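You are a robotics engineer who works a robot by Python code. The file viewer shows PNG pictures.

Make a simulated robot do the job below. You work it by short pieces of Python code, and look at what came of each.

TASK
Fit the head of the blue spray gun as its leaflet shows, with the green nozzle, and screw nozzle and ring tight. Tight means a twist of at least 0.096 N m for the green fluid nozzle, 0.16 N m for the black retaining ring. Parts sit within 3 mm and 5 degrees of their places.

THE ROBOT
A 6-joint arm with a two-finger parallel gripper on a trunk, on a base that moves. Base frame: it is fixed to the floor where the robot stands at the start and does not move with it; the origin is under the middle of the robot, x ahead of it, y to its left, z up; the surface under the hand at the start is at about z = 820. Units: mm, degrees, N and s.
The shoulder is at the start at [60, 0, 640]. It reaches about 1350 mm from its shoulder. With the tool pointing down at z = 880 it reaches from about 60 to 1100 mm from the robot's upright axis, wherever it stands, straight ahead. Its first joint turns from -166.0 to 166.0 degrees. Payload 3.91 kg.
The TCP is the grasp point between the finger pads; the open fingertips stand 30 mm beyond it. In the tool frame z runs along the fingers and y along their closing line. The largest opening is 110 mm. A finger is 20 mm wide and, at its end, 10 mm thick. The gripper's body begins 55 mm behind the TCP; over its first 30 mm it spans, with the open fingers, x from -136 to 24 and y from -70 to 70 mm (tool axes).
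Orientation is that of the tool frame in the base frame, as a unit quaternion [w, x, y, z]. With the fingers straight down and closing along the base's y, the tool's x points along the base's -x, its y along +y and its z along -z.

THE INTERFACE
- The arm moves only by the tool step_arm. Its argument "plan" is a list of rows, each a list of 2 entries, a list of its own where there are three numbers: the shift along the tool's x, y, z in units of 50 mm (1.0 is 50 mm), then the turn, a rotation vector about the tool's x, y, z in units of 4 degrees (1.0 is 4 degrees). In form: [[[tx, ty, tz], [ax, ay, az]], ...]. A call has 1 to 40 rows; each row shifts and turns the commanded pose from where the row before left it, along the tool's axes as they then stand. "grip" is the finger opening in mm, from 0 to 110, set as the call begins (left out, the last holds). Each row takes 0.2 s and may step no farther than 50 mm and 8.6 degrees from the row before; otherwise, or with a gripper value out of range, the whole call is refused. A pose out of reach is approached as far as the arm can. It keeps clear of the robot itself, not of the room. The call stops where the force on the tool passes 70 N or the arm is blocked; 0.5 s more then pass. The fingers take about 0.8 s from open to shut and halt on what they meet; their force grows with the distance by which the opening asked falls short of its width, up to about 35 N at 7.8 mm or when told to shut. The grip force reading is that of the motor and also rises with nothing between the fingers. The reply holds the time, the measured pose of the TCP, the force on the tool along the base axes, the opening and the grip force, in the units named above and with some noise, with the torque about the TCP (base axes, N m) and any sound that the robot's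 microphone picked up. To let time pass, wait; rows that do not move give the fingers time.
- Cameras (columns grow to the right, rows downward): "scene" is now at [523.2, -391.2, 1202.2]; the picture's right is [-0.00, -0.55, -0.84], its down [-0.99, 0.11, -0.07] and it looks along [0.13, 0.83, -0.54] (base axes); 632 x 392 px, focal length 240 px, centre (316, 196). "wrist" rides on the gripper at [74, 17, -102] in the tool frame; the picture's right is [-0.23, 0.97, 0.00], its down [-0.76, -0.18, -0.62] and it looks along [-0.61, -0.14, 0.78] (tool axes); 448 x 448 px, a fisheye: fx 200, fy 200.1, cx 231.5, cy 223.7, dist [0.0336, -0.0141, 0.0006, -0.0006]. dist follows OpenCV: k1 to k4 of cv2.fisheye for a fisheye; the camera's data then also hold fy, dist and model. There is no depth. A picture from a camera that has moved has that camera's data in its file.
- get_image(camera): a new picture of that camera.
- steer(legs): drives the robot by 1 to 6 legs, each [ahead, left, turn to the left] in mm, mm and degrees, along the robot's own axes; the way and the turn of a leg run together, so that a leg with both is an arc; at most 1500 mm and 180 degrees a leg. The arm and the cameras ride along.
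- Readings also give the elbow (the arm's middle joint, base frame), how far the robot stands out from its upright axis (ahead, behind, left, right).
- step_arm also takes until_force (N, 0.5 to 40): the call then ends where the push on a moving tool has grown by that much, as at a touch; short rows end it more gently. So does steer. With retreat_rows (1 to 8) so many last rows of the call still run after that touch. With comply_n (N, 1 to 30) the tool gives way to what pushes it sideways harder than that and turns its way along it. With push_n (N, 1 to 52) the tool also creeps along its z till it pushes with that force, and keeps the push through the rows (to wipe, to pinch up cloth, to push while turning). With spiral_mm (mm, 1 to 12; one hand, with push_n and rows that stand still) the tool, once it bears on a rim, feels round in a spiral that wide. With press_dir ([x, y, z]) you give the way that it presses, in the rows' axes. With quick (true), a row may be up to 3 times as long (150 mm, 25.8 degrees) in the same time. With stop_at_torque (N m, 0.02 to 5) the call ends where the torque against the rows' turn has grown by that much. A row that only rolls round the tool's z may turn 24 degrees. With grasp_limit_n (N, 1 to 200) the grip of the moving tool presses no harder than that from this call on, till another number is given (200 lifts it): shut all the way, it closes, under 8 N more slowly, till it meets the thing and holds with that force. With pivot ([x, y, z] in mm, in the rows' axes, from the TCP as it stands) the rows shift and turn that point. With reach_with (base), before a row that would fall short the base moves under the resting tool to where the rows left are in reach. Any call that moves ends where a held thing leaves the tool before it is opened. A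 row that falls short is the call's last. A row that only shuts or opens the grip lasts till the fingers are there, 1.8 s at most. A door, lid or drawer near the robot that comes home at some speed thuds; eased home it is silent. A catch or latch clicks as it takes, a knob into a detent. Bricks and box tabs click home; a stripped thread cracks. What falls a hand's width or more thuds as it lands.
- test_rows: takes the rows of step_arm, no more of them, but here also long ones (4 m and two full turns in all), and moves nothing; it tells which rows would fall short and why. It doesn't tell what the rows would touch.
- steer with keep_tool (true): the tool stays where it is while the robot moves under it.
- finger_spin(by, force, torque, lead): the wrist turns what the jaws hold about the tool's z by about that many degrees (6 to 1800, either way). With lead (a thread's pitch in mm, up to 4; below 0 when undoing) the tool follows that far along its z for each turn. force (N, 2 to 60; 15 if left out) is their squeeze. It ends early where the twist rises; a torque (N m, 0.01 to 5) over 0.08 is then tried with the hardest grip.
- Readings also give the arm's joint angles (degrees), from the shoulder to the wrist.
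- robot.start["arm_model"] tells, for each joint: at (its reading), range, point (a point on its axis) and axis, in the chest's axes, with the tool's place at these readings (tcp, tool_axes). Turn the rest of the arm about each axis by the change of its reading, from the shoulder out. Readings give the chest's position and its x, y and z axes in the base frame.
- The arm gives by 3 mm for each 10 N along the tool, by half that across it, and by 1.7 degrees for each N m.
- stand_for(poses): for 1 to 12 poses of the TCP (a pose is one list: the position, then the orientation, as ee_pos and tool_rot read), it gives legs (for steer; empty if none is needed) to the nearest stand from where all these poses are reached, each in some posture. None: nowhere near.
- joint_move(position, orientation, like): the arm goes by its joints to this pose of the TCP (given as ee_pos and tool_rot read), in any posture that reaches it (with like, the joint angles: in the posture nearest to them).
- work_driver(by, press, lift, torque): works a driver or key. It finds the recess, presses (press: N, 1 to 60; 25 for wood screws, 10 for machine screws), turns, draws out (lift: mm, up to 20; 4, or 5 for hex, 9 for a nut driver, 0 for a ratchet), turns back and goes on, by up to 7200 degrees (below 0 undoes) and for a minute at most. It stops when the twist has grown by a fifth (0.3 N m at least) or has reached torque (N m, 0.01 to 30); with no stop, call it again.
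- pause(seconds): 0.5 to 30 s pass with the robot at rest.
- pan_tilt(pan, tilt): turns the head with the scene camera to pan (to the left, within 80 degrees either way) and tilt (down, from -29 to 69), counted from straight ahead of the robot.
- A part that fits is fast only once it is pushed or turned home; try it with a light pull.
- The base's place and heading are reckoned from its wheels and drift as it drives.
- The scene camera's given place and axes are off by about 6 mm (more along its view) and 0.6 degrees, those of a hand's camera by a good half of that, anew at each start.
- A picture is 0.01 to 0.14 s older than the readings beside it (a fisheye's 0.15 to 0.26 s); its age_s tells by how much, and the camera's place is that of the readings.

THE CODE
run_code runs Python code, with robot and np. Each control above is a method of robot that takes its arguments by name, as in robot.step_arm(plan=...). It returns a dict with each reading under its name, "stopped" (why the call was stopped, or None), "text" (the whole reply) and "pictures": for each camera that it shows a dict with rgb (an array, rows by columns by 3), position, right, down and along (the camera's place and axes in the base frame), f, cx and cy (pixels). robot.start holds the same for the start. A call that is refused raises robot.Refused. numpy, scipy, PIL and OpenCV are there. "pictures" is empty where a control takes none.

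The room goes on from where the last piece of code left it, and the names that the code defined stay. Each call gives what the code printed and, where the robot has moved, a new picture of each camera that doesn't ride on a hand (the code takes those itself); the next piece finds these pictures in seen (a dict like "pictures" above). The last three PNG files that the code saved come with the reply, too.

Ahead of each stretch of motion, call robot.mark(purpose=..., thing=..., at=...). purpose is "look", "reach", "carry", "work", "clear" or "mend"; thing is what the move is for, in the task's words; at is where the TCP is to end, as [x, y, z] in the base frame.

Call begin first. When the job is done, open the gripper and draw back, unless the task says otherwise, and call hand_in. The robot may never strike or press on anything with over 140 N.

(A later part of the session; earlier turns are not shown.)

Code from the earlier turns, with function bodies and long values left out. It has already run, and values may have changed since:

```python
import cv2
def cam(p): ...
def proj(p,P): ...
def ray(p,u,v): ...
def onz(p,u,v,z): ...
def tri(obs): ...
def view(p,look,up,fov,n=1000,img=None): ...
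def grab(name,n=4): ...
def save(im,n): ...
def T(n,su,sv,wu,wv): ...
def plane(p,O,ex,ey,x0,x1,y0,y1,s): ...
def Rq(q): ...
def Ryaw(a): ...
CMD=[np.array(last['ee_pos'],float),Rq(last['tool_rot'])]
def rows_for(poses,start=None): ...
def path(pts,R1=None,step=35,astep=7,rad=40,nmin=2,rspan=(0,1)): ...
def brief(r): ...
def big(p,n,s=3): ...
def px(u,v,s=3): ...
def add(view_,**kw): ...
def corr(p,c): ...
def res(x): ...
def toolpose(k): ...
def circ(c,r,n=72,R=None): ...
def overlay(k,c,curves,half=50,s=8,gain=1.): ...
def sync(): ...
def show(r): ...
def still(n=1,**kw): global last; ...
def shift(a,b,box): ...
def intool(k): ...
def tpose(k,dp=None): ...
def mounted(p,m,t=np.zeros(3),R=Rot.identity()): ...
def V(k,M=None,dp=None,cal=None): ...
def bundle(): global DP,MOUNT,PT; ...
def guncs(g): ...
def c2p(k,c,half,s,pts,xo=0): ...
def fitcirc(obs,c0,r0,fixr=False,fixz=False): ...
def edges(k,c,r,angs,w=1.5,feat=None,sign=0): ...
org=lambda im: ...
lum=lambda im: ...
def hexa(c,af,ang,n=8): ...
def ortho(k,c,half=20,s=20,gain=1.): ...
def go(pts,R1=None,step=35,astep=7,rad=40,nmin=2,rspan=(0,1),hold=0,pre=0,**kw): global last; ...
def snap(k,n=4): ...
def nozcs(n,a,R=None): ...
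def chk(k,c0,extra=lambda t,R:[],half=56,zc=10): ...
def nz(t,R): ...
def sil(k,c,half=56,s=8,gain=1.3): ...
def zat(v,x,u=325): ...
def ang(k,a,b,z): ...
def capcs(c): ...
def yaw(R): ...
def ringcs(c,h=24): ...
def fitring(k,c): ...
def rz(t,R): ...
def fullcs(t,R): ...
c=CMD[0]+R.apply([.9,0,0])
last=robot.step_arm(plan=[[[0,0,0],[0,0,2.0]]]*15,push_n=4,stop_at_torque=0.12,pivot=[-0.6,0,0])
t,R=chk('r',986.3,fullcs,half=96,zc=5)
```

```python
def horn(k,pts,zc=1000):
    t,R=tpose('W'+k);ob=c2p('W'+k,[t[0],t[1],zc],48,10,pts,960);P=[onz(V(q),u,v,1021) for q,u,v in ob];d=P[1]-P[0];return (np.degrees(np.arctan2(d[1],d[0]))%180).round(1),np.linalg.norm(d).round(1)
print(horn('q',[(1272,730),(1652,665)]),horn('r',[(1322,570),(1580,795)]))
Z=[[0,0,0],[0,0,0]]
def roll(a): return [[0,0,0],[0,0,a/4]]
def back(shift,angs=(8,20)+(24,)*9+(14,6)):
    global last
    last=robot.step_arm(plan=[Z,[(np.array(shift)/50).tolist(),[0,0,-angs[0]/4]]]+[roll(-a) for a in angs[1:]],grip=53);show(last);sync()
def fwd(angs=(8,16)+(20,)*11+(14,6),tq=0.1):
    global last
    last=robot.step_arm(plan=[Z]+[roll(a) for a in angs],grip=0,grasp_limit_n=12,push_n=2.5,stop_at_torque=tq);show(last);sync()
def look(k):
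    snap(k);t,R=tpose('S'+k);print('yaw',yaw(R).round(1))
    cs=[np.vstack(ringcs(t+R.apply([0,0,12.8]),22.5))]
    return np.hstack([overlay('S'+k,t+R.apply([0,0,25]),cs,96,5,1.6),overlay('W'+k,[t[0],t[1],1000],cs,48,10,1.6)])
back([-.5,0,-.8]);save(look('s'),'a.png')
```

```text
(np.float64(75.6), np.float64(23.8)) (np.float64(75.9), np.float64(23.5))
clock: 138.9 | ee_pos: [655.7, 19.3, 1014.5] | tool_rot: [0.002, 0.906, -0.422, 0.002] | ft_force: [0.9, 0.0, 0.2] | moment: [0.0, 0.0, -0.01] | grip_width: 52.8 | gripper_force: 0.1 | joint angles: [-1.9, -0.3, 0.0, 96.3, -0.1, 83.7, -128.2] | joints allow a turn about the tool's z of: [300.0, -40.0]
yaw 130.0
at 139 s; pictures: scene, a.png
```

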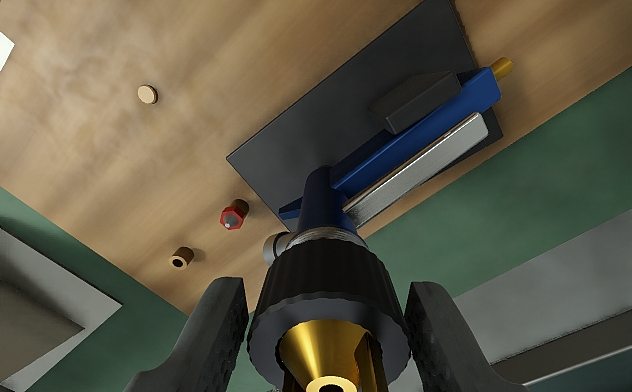

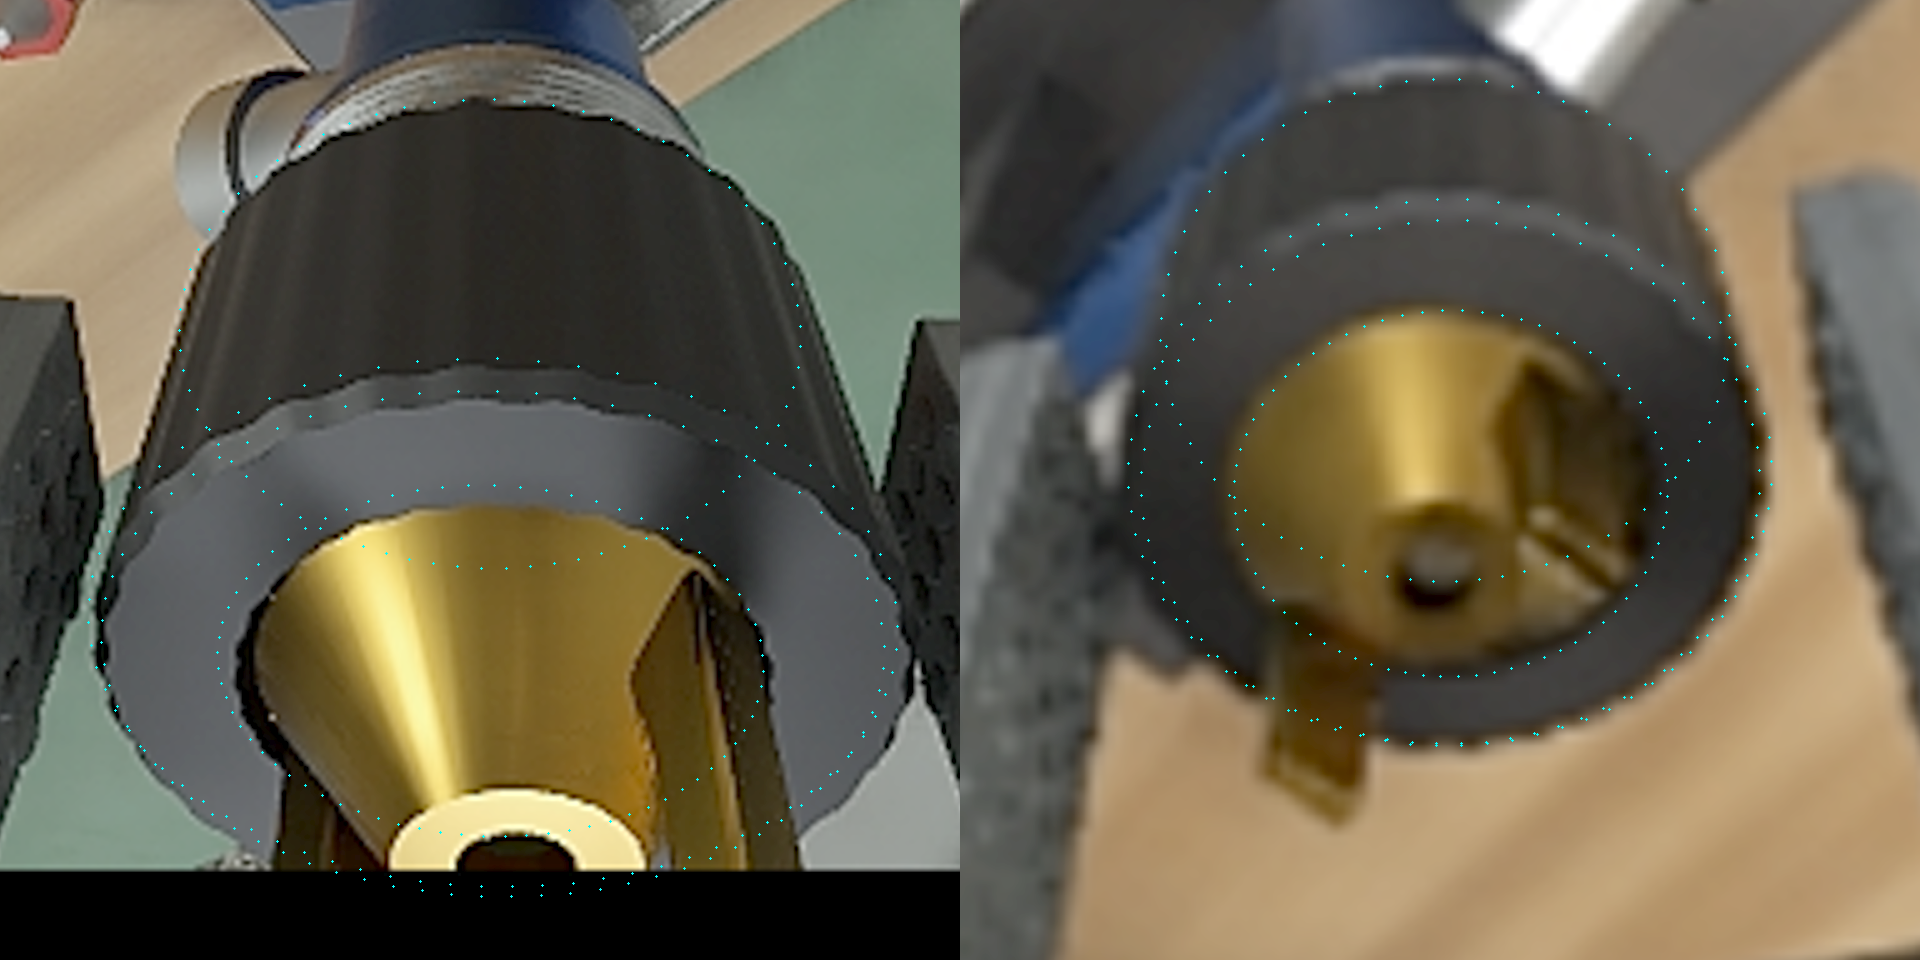

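```python
fwd();save(look('t'),'a.png')
```

```text
clock: 144.4 | ee_pos: [655.3, 20.9, 1011.9] | tool_rot: [0.001, 0.92, 0.391, 0.001] | ft_force: [2.6, 0.6, 0.6] | moment: [-0.02, -0.04, 0.03] | grip_width: 44.7 | gripper_force: 9.3 | joint angles: [-1.9, -0.3, 0.0, 96.4, 0.1, 83.5, 135.8] | joints allow a turn about the tool's z of: [30.0, -300.0]
yaw -133.9
at 144 s; pictures: scene, a.png
```

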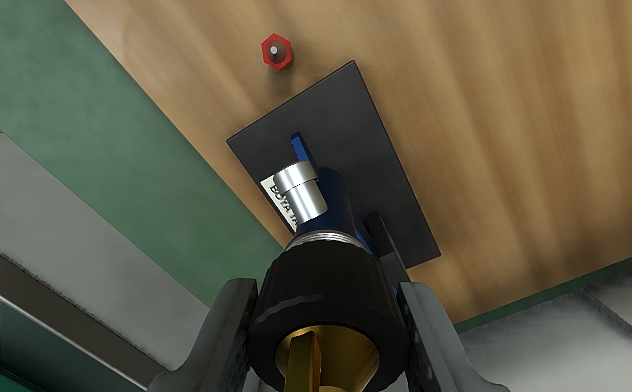

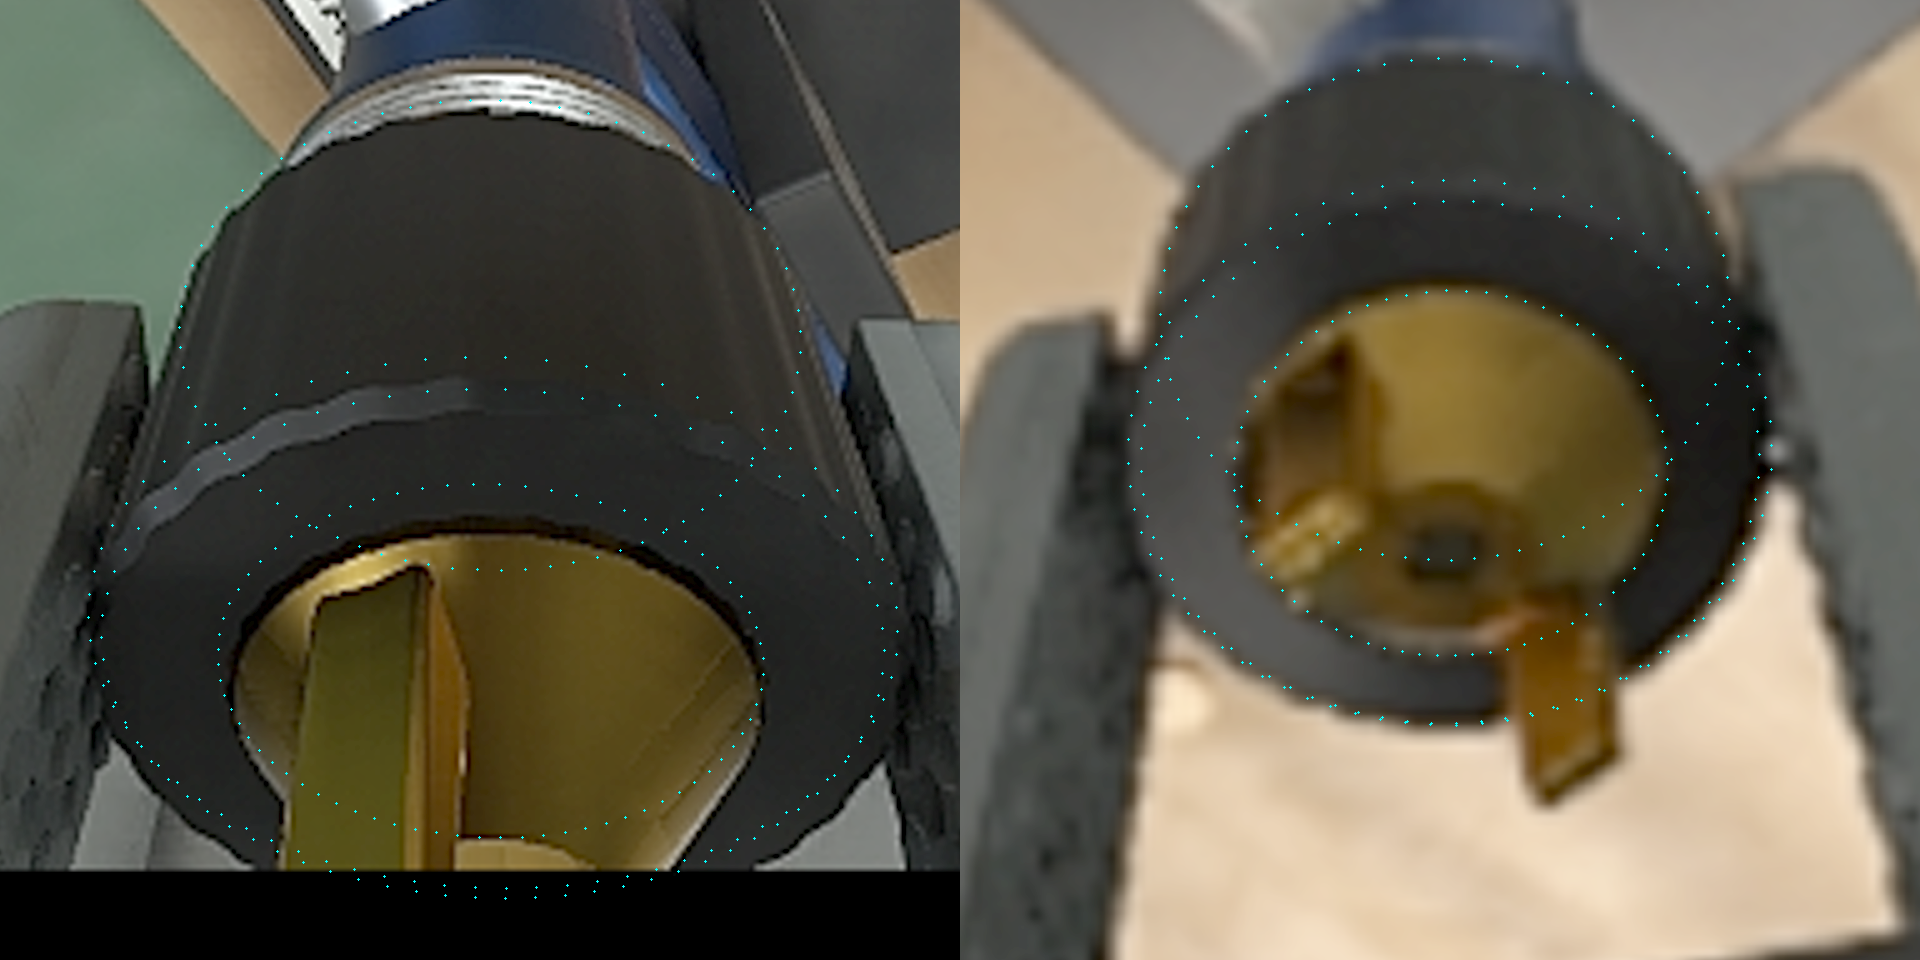

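```python
ims=[]
for k in 'uvw':
    back([0,0,-1.0]);fwd();ims.append(look(k))
    if last['stopped']:break
save(cv2.resize(np.vstack(ims[:-1] or ims),None,fx=.6,fy=.6),'a.png');save(ims[-1],'b.png')
```

```text
clock: 148.0 | ee_pos: [655.3, 21.4, 1012.1] | tool_rot: [0.0, 0.908, -0.42, 0.001] | ft_force: [-0.3, -0.7, -0.2] | moment: [0.01, -0.01, -0.01] | grip_width: 52.4 | gripper_force: 0.0 | joint angles: [-2.0, -0.3, 0.0, 96.4, -0.1, 83.5, -128.4] | joints allow a turn about the tool's z of: [300.0, -40.0]
clock: 153.3 | ee_pos: [656.8, 20.8, 1011.5] | tool_rot: [-0.002, 0.921, 0.39, 0.0] | ft_force: [1.9, 0.8, 1.6] | moment: [0.05, -0.02, 0.01] | grip_width: 44.6 | gripper_force: 10.2 | joint angles: [-1.9, -0.1, 0.0, 96.4, 0.2, 83.6, 135.8] | joints allow a turn about the tool's z of: [30.0, -300.0]
yaw -134.1
clock: 156.9 | ee_pos: [656.1, 20.7, 1011.6] | tool_rot: [0.0, 0.907, -0.422, 0.0] | ft_force: [0.1, -0.2, 0.9] | moment: [0.01, -0.04, 0.01] | grip_width: 52.6 | gripper_force: 0.1 | joint angles: [-1.9, -0.3, 0.0, 96.5, -0.1, 83.6, -128.1] | joints allow a turn about the tool's z of: [300.0, -40.0]
clock: 162.2 | ee_pos: [656.5, 19.6, 1011.7] | tool_rot: [-0.002, 0.919, 0.393, 0.0] | ft_force: [2.4, 1.8, 0.8] | moment: [0.01, -0.03, 0.08] | grip_width: 44.0 | gripper_force: 9.3 | joint angles: [-1.9, -0.2, 0.0, 96.4, 0.2, 83.7, 135.5] | joints allow a turn about the tool's z of: [30.0, -300.0]
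yaw -133.7
clock: 165.7 | ee_pos: [654.1, 21.1, 1012.5] | tool_rot: [0.0, 0.907, -0.421, 0.001] | ft_force: [0.1, -0.7, -0.5] | moment: [0.0, 0.03, -0.01] | grip_width: 53.4 | gripper_force: 0.0 | joint angles: [-2.0, -0.3, 0.0, 96.5, -0.1, 83.5, -128.3] | joints allow a turn about the tool's z of: [300.0, -40.0]
clock: 171.4 | ee_pos: [656.2, 19.6, 1011.7] | tool_rot: [0.0, 0.92, 0.391, 0.001] | ft_force: [2.0, 0.3, 3.1] | moment: [0.06, 0.03, 0.05] | grip_width: 44.0 | gripper_force: 10.4 | joint angles: [-1.9, -0.2, 0.0, 96.6, 0.0, 83.4, 135.8] | joints allow a turn about the tool's z of: [30.0, -300.0]
yaw -133.9
at 171 s; pictures: scene, a.png, b.png
```

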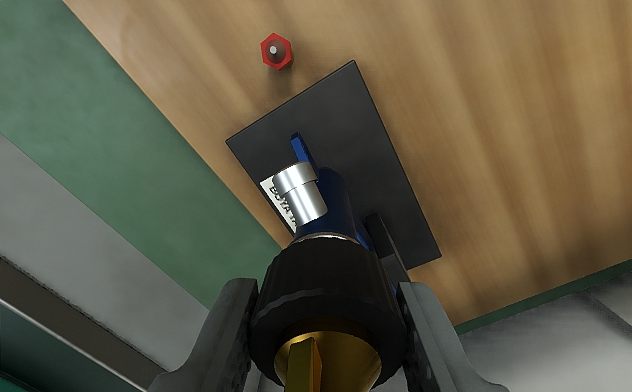

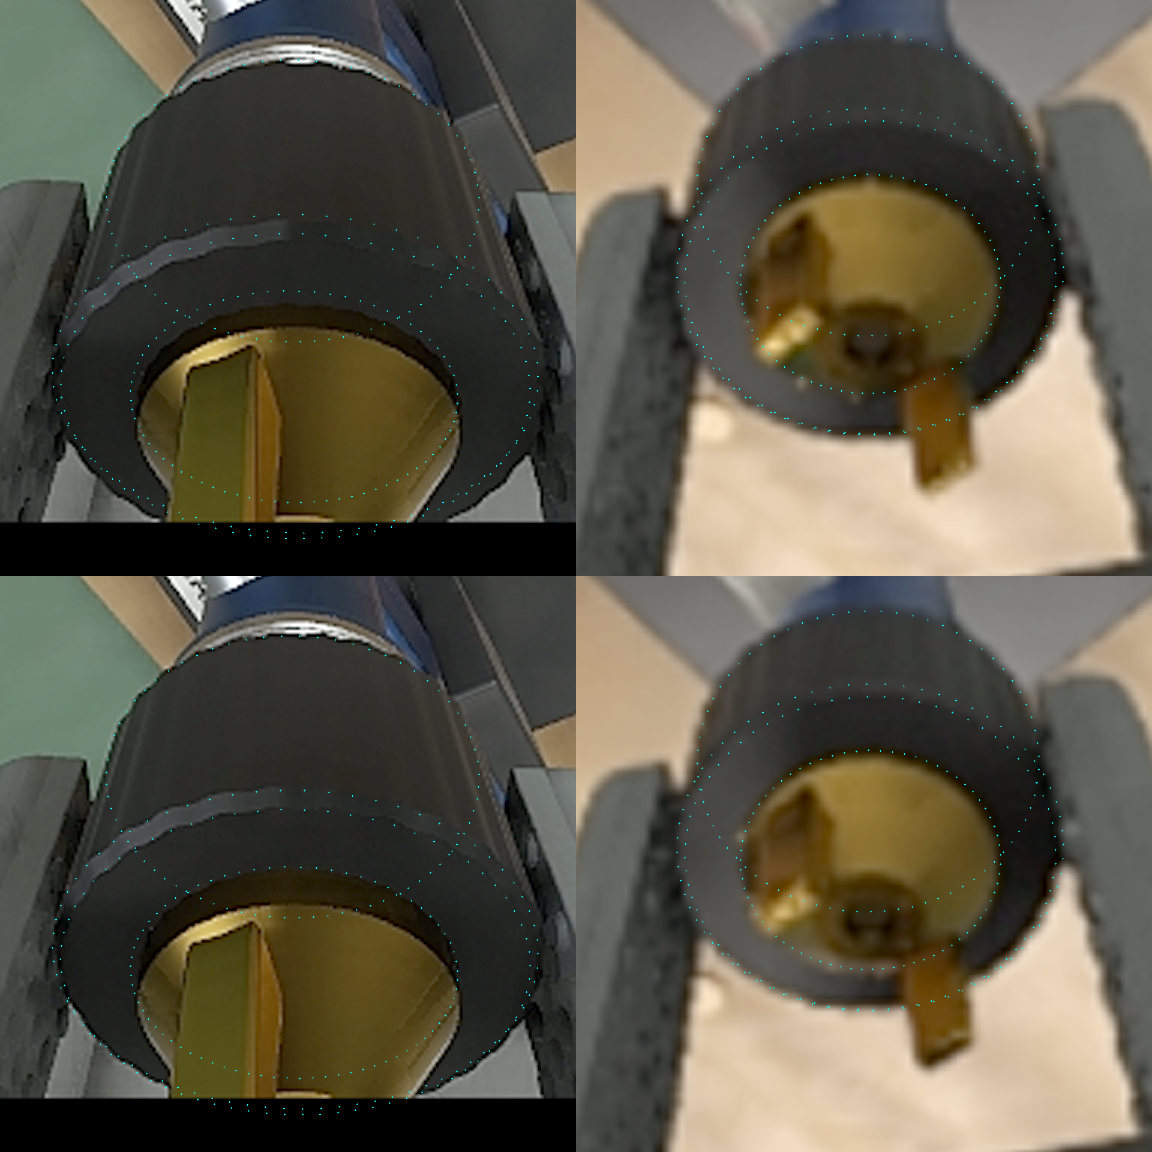

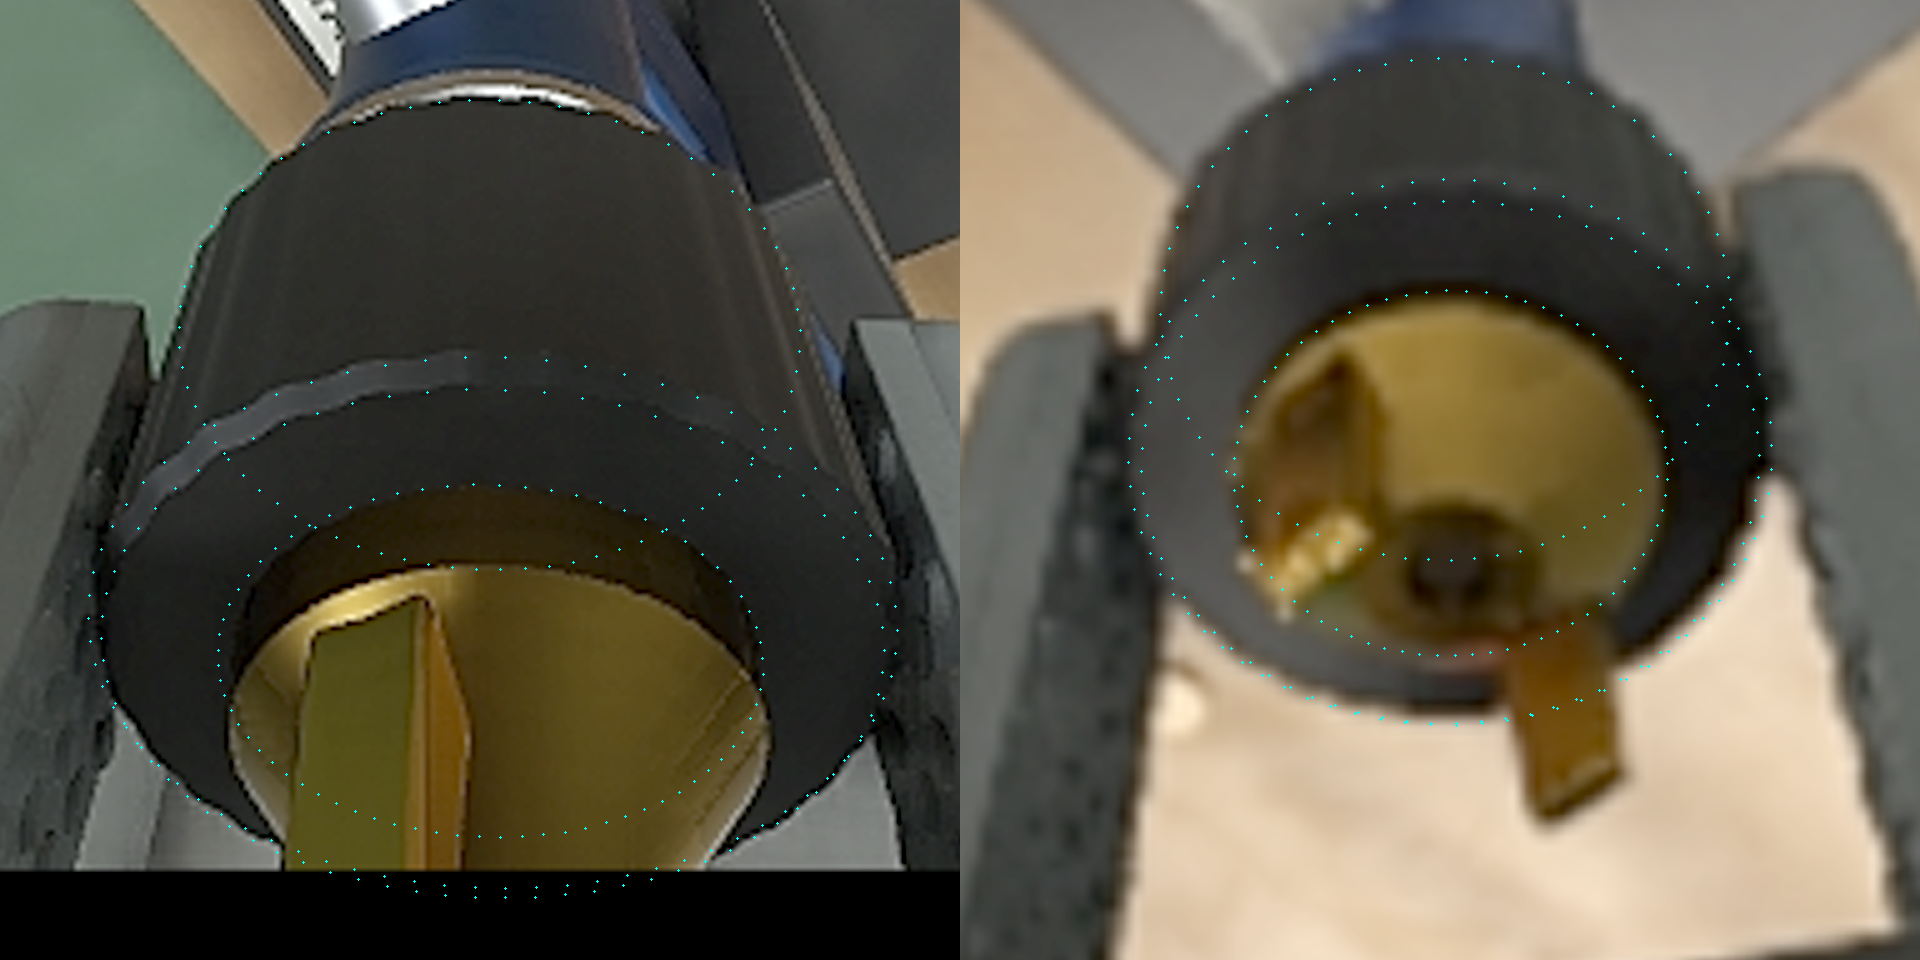

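```python
print(horn('w',[(1312,555),(1578,795)]))
back([0,0,-1.0],angs=(8,20,24,24,24,24,16,8))
last=robot.finger_spin(by=840,force=15,torque=0.24,lead=1.5);show(last);sync()
save(look('x'),'a.png')
```

```text
(np.float64(74.6), np.float64(24.0))
clock: 173.9 | ee_pos: [656.5, 20.8, 1011.5] | tool_rot: [-0.001, -0.122, 0.993, 0.001] | ft_force: [0.5, -0.1, 0.5] | moment: [0.01, 0.01, 0.01] | grip_width: 53.4 | gripper_force: 0.2 | joint angles: [-1.8, -0.2, 0.0, 96.5, 0.2, 83.7, -12.3] | joints allow a turn about the tool's z of: [180.0, -160.0]
clock: 192.1 | ee_pos: [657.1, 19.1, 1009.7] | tool_rot: [-0.004, 0.015, 1.0, 0.001] | ft_force: [-0.2, -0.2, -0.7] | mean force: [0.1, -0.39, 0.41] | moment: [-0.01, -0.04, -0.01] | grip_width: 67.9 | gripper_force: 0.0 | joint angles: [-1.8, 0.0, 0.0, 96.5, 0.2, 83.8, 3.6] | fingers rolled: 254.0 | strokes: 4 | stopped: the twist at the wrist rose to the torque asked for
yaw -1.7
at 192 s; pictures: scene, a.png
```

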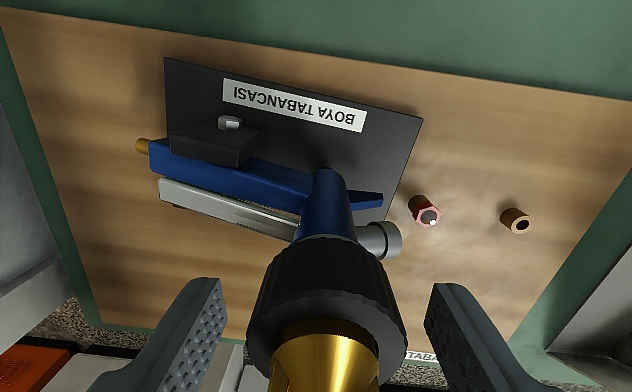

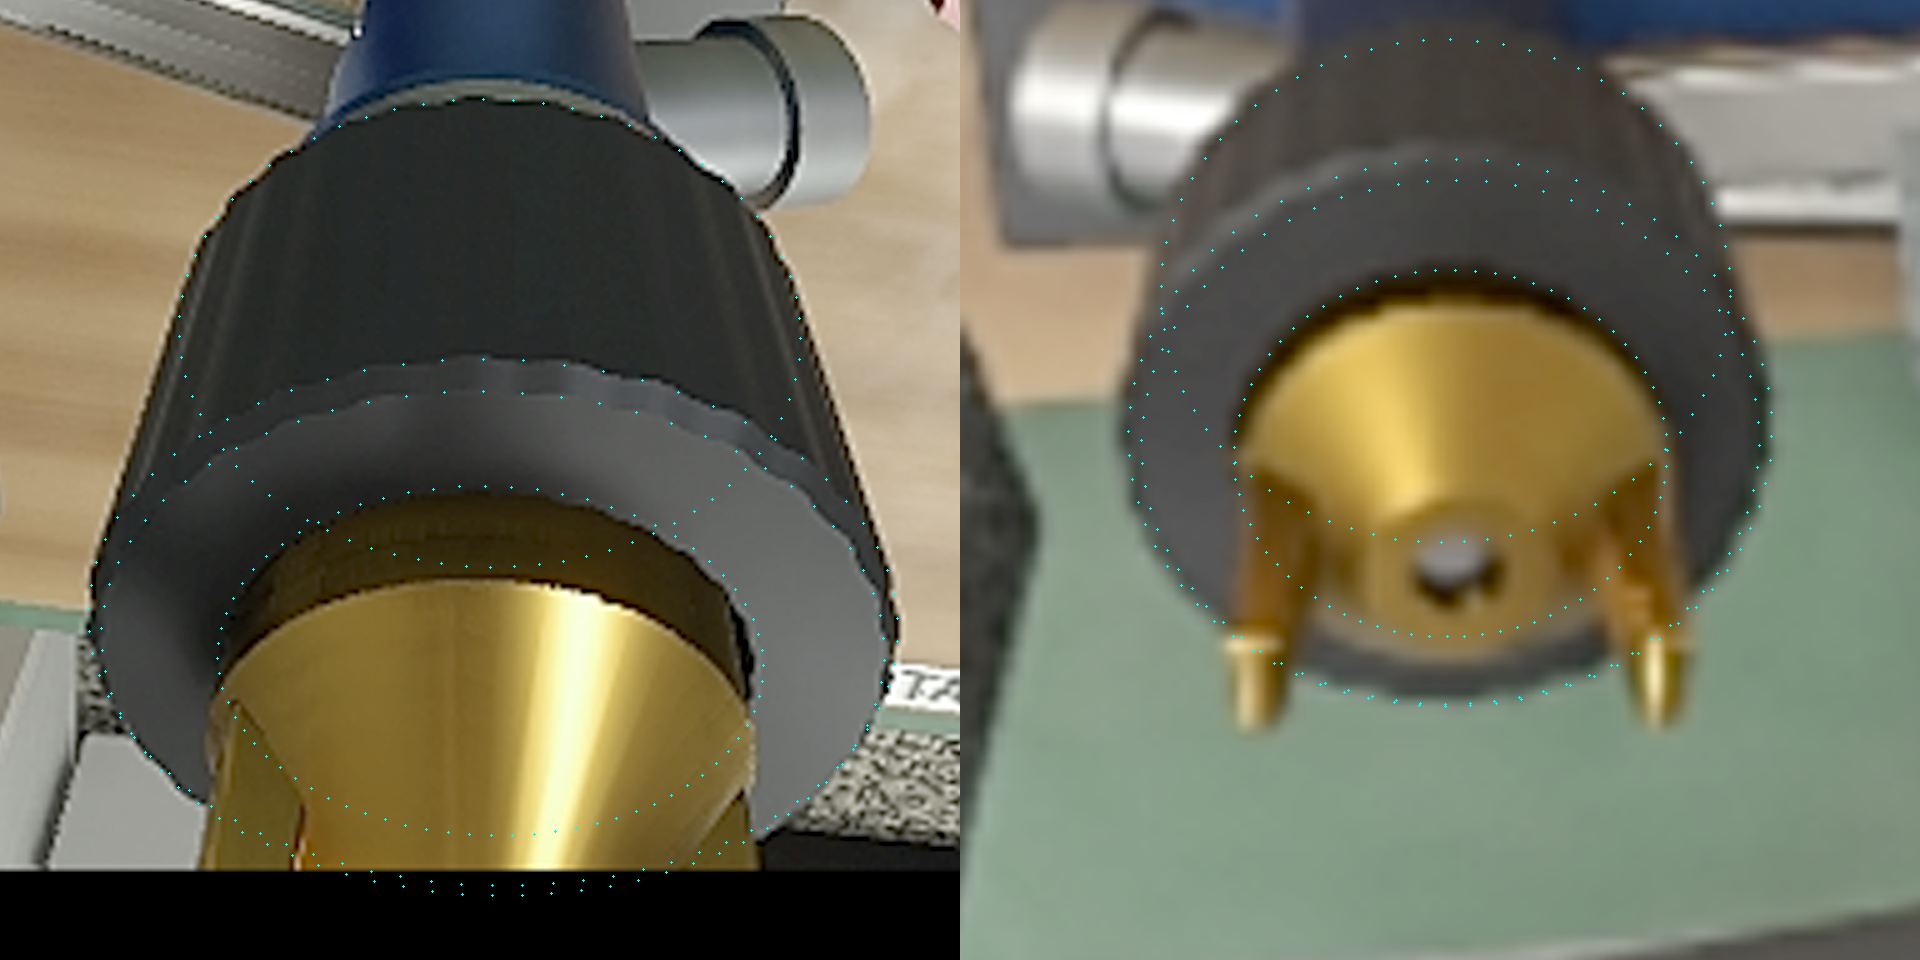

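```python
print('horns',horn('x',[(1253,683),(1657,680)]))
print('gun',ang('Sx',(423,118.5),(165,57.5),843))
t,R=tpose('Sx');u0,v0=[int(a-96) for a in proj(V('Sx'),t+R.apply([0,0,25]))[0]]
print('ring top',zat(v0+392/5-.4,-21+.4),'cap shoulder',zat(v0+578/5-.4,-14+.4),'thread foot',zat(v0+80/5-.4,-18+.4))
```

```text
horns (np.float64(75.9), np.float64(23.5))
gun (np.float64(76.25), array([698.1, -57.2, 843. ]), array([744.7, 133. , 843. ]))
ring top 12.967277071888535 cap shoulder 8.62105883598488 thread foot 44.36419035287908
at 192 s; pictures: none, as the robot has not moved
```

```python
c=CMD[0].copy()
robot.mark(purpose='clear',thing='black retaining ring',at=[c[0],c[1],1140])
go([[c[0],c[1],1140]],step=35)
Wy,Sy=snap('y')
save(np.hstack([overlay('Sy',[656,20,985],[],60,8,1.3),overlay('Wy',[656,20,985],[],40,12,1.3)]),'a.png');big(Wy,'b.png')
```

```text
clock: 193.8 | ee_pos: [657.0, 20.3, 1138.9] | tool_rot: [-0.004, 0.015, 1.0, 0.002] | ft_force: [-0.3, 0.4, -0.2] | moment: [0.0, 0.0, 0.01] | grip_width: 67.9 | gripper_force: 0.1 | joint angles: [-1.9, 1.1, 0.0, 81.6, 0.2, 97.5, 3.6] | joints allow a turn about the tool's z of: [160.0, -170.0]
cmd [ 657.1   19.1 1140. ] meas-cmd [-0.1  1.2 -1.1] [ 0.11 -0.   -0.  ]
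at 194 s; pictures: scene, a.png, b.png
```

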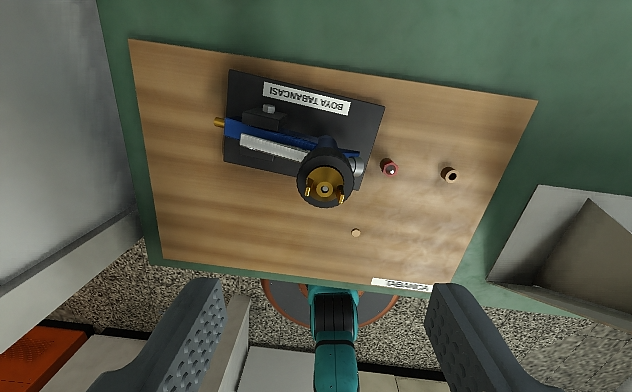

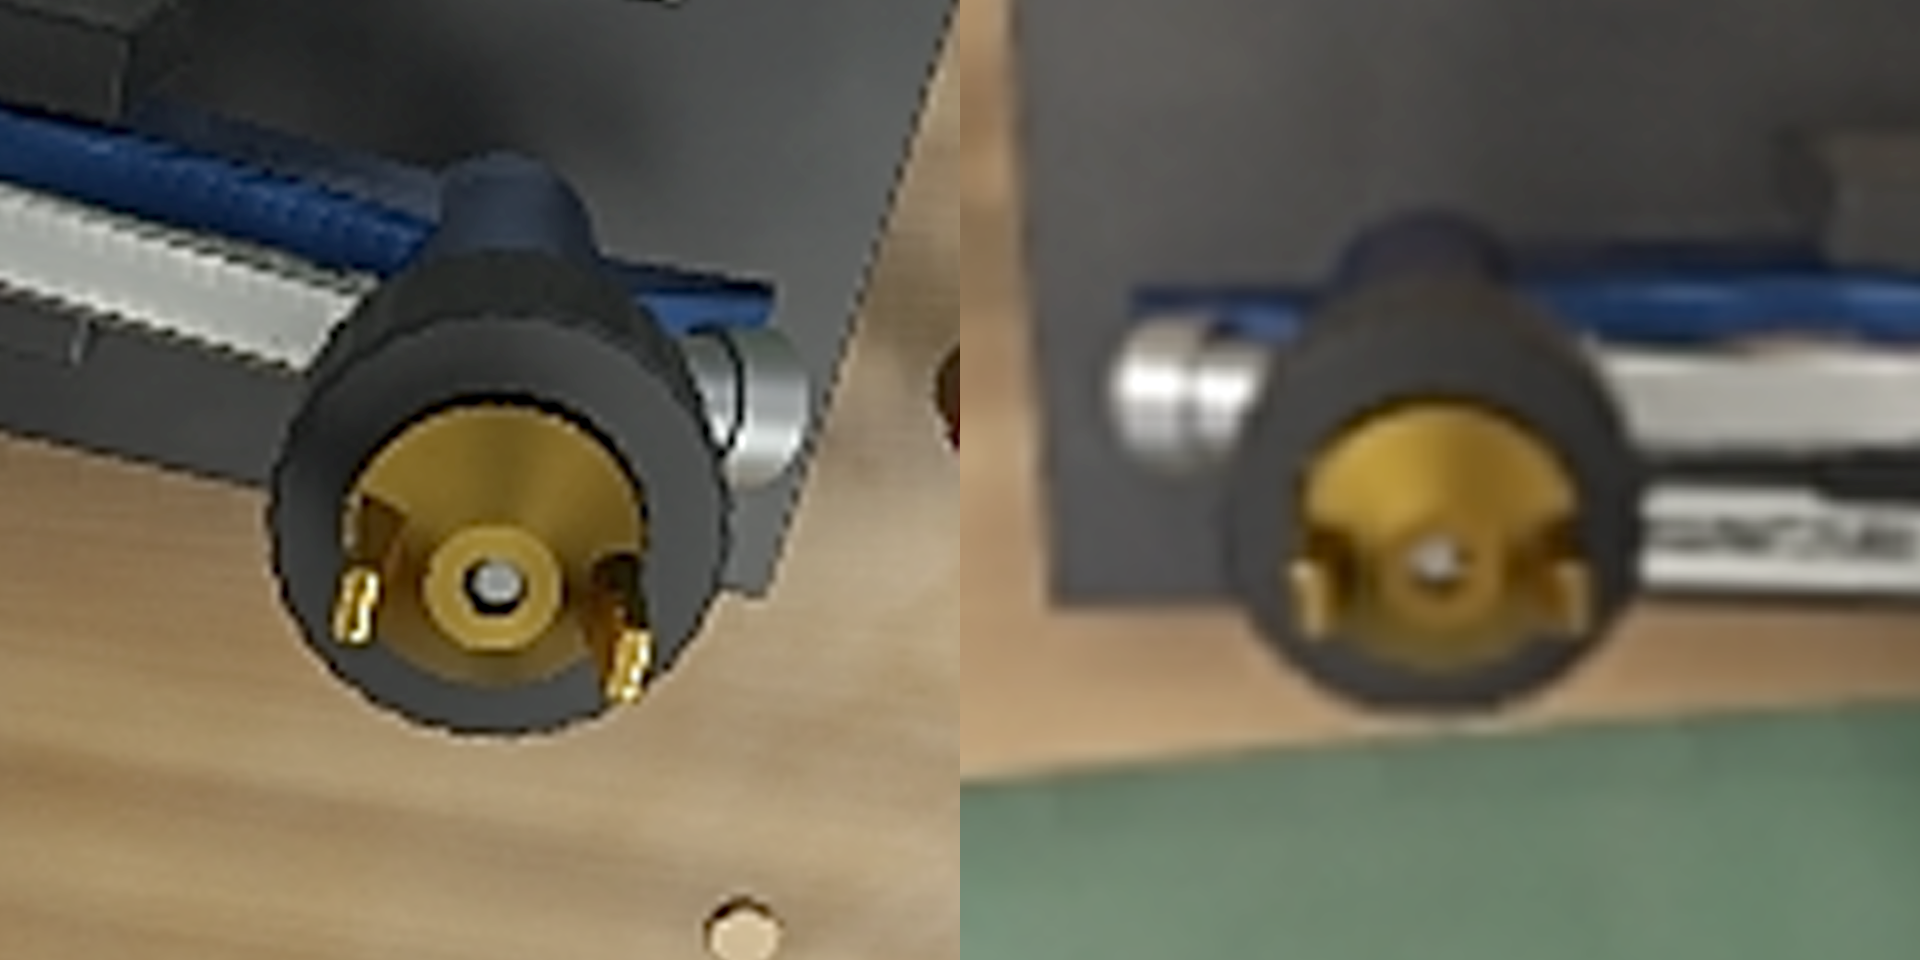

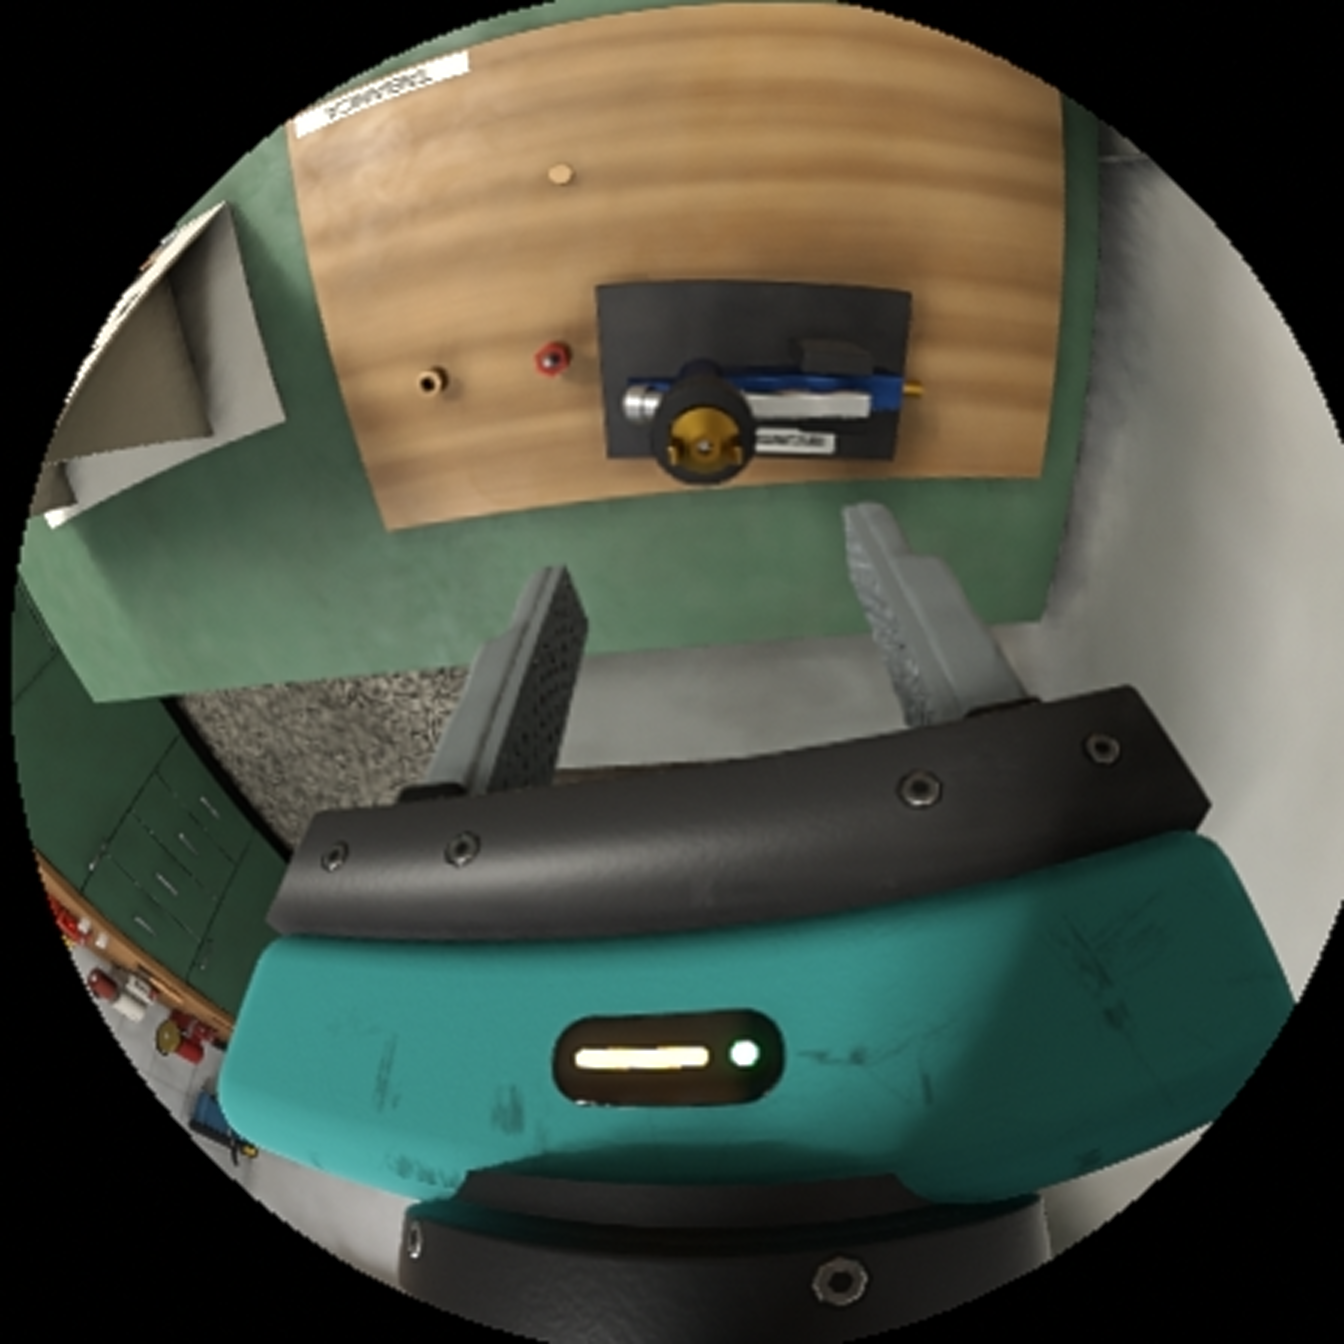

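Request:
hand_in()

```text
Handed in.
```

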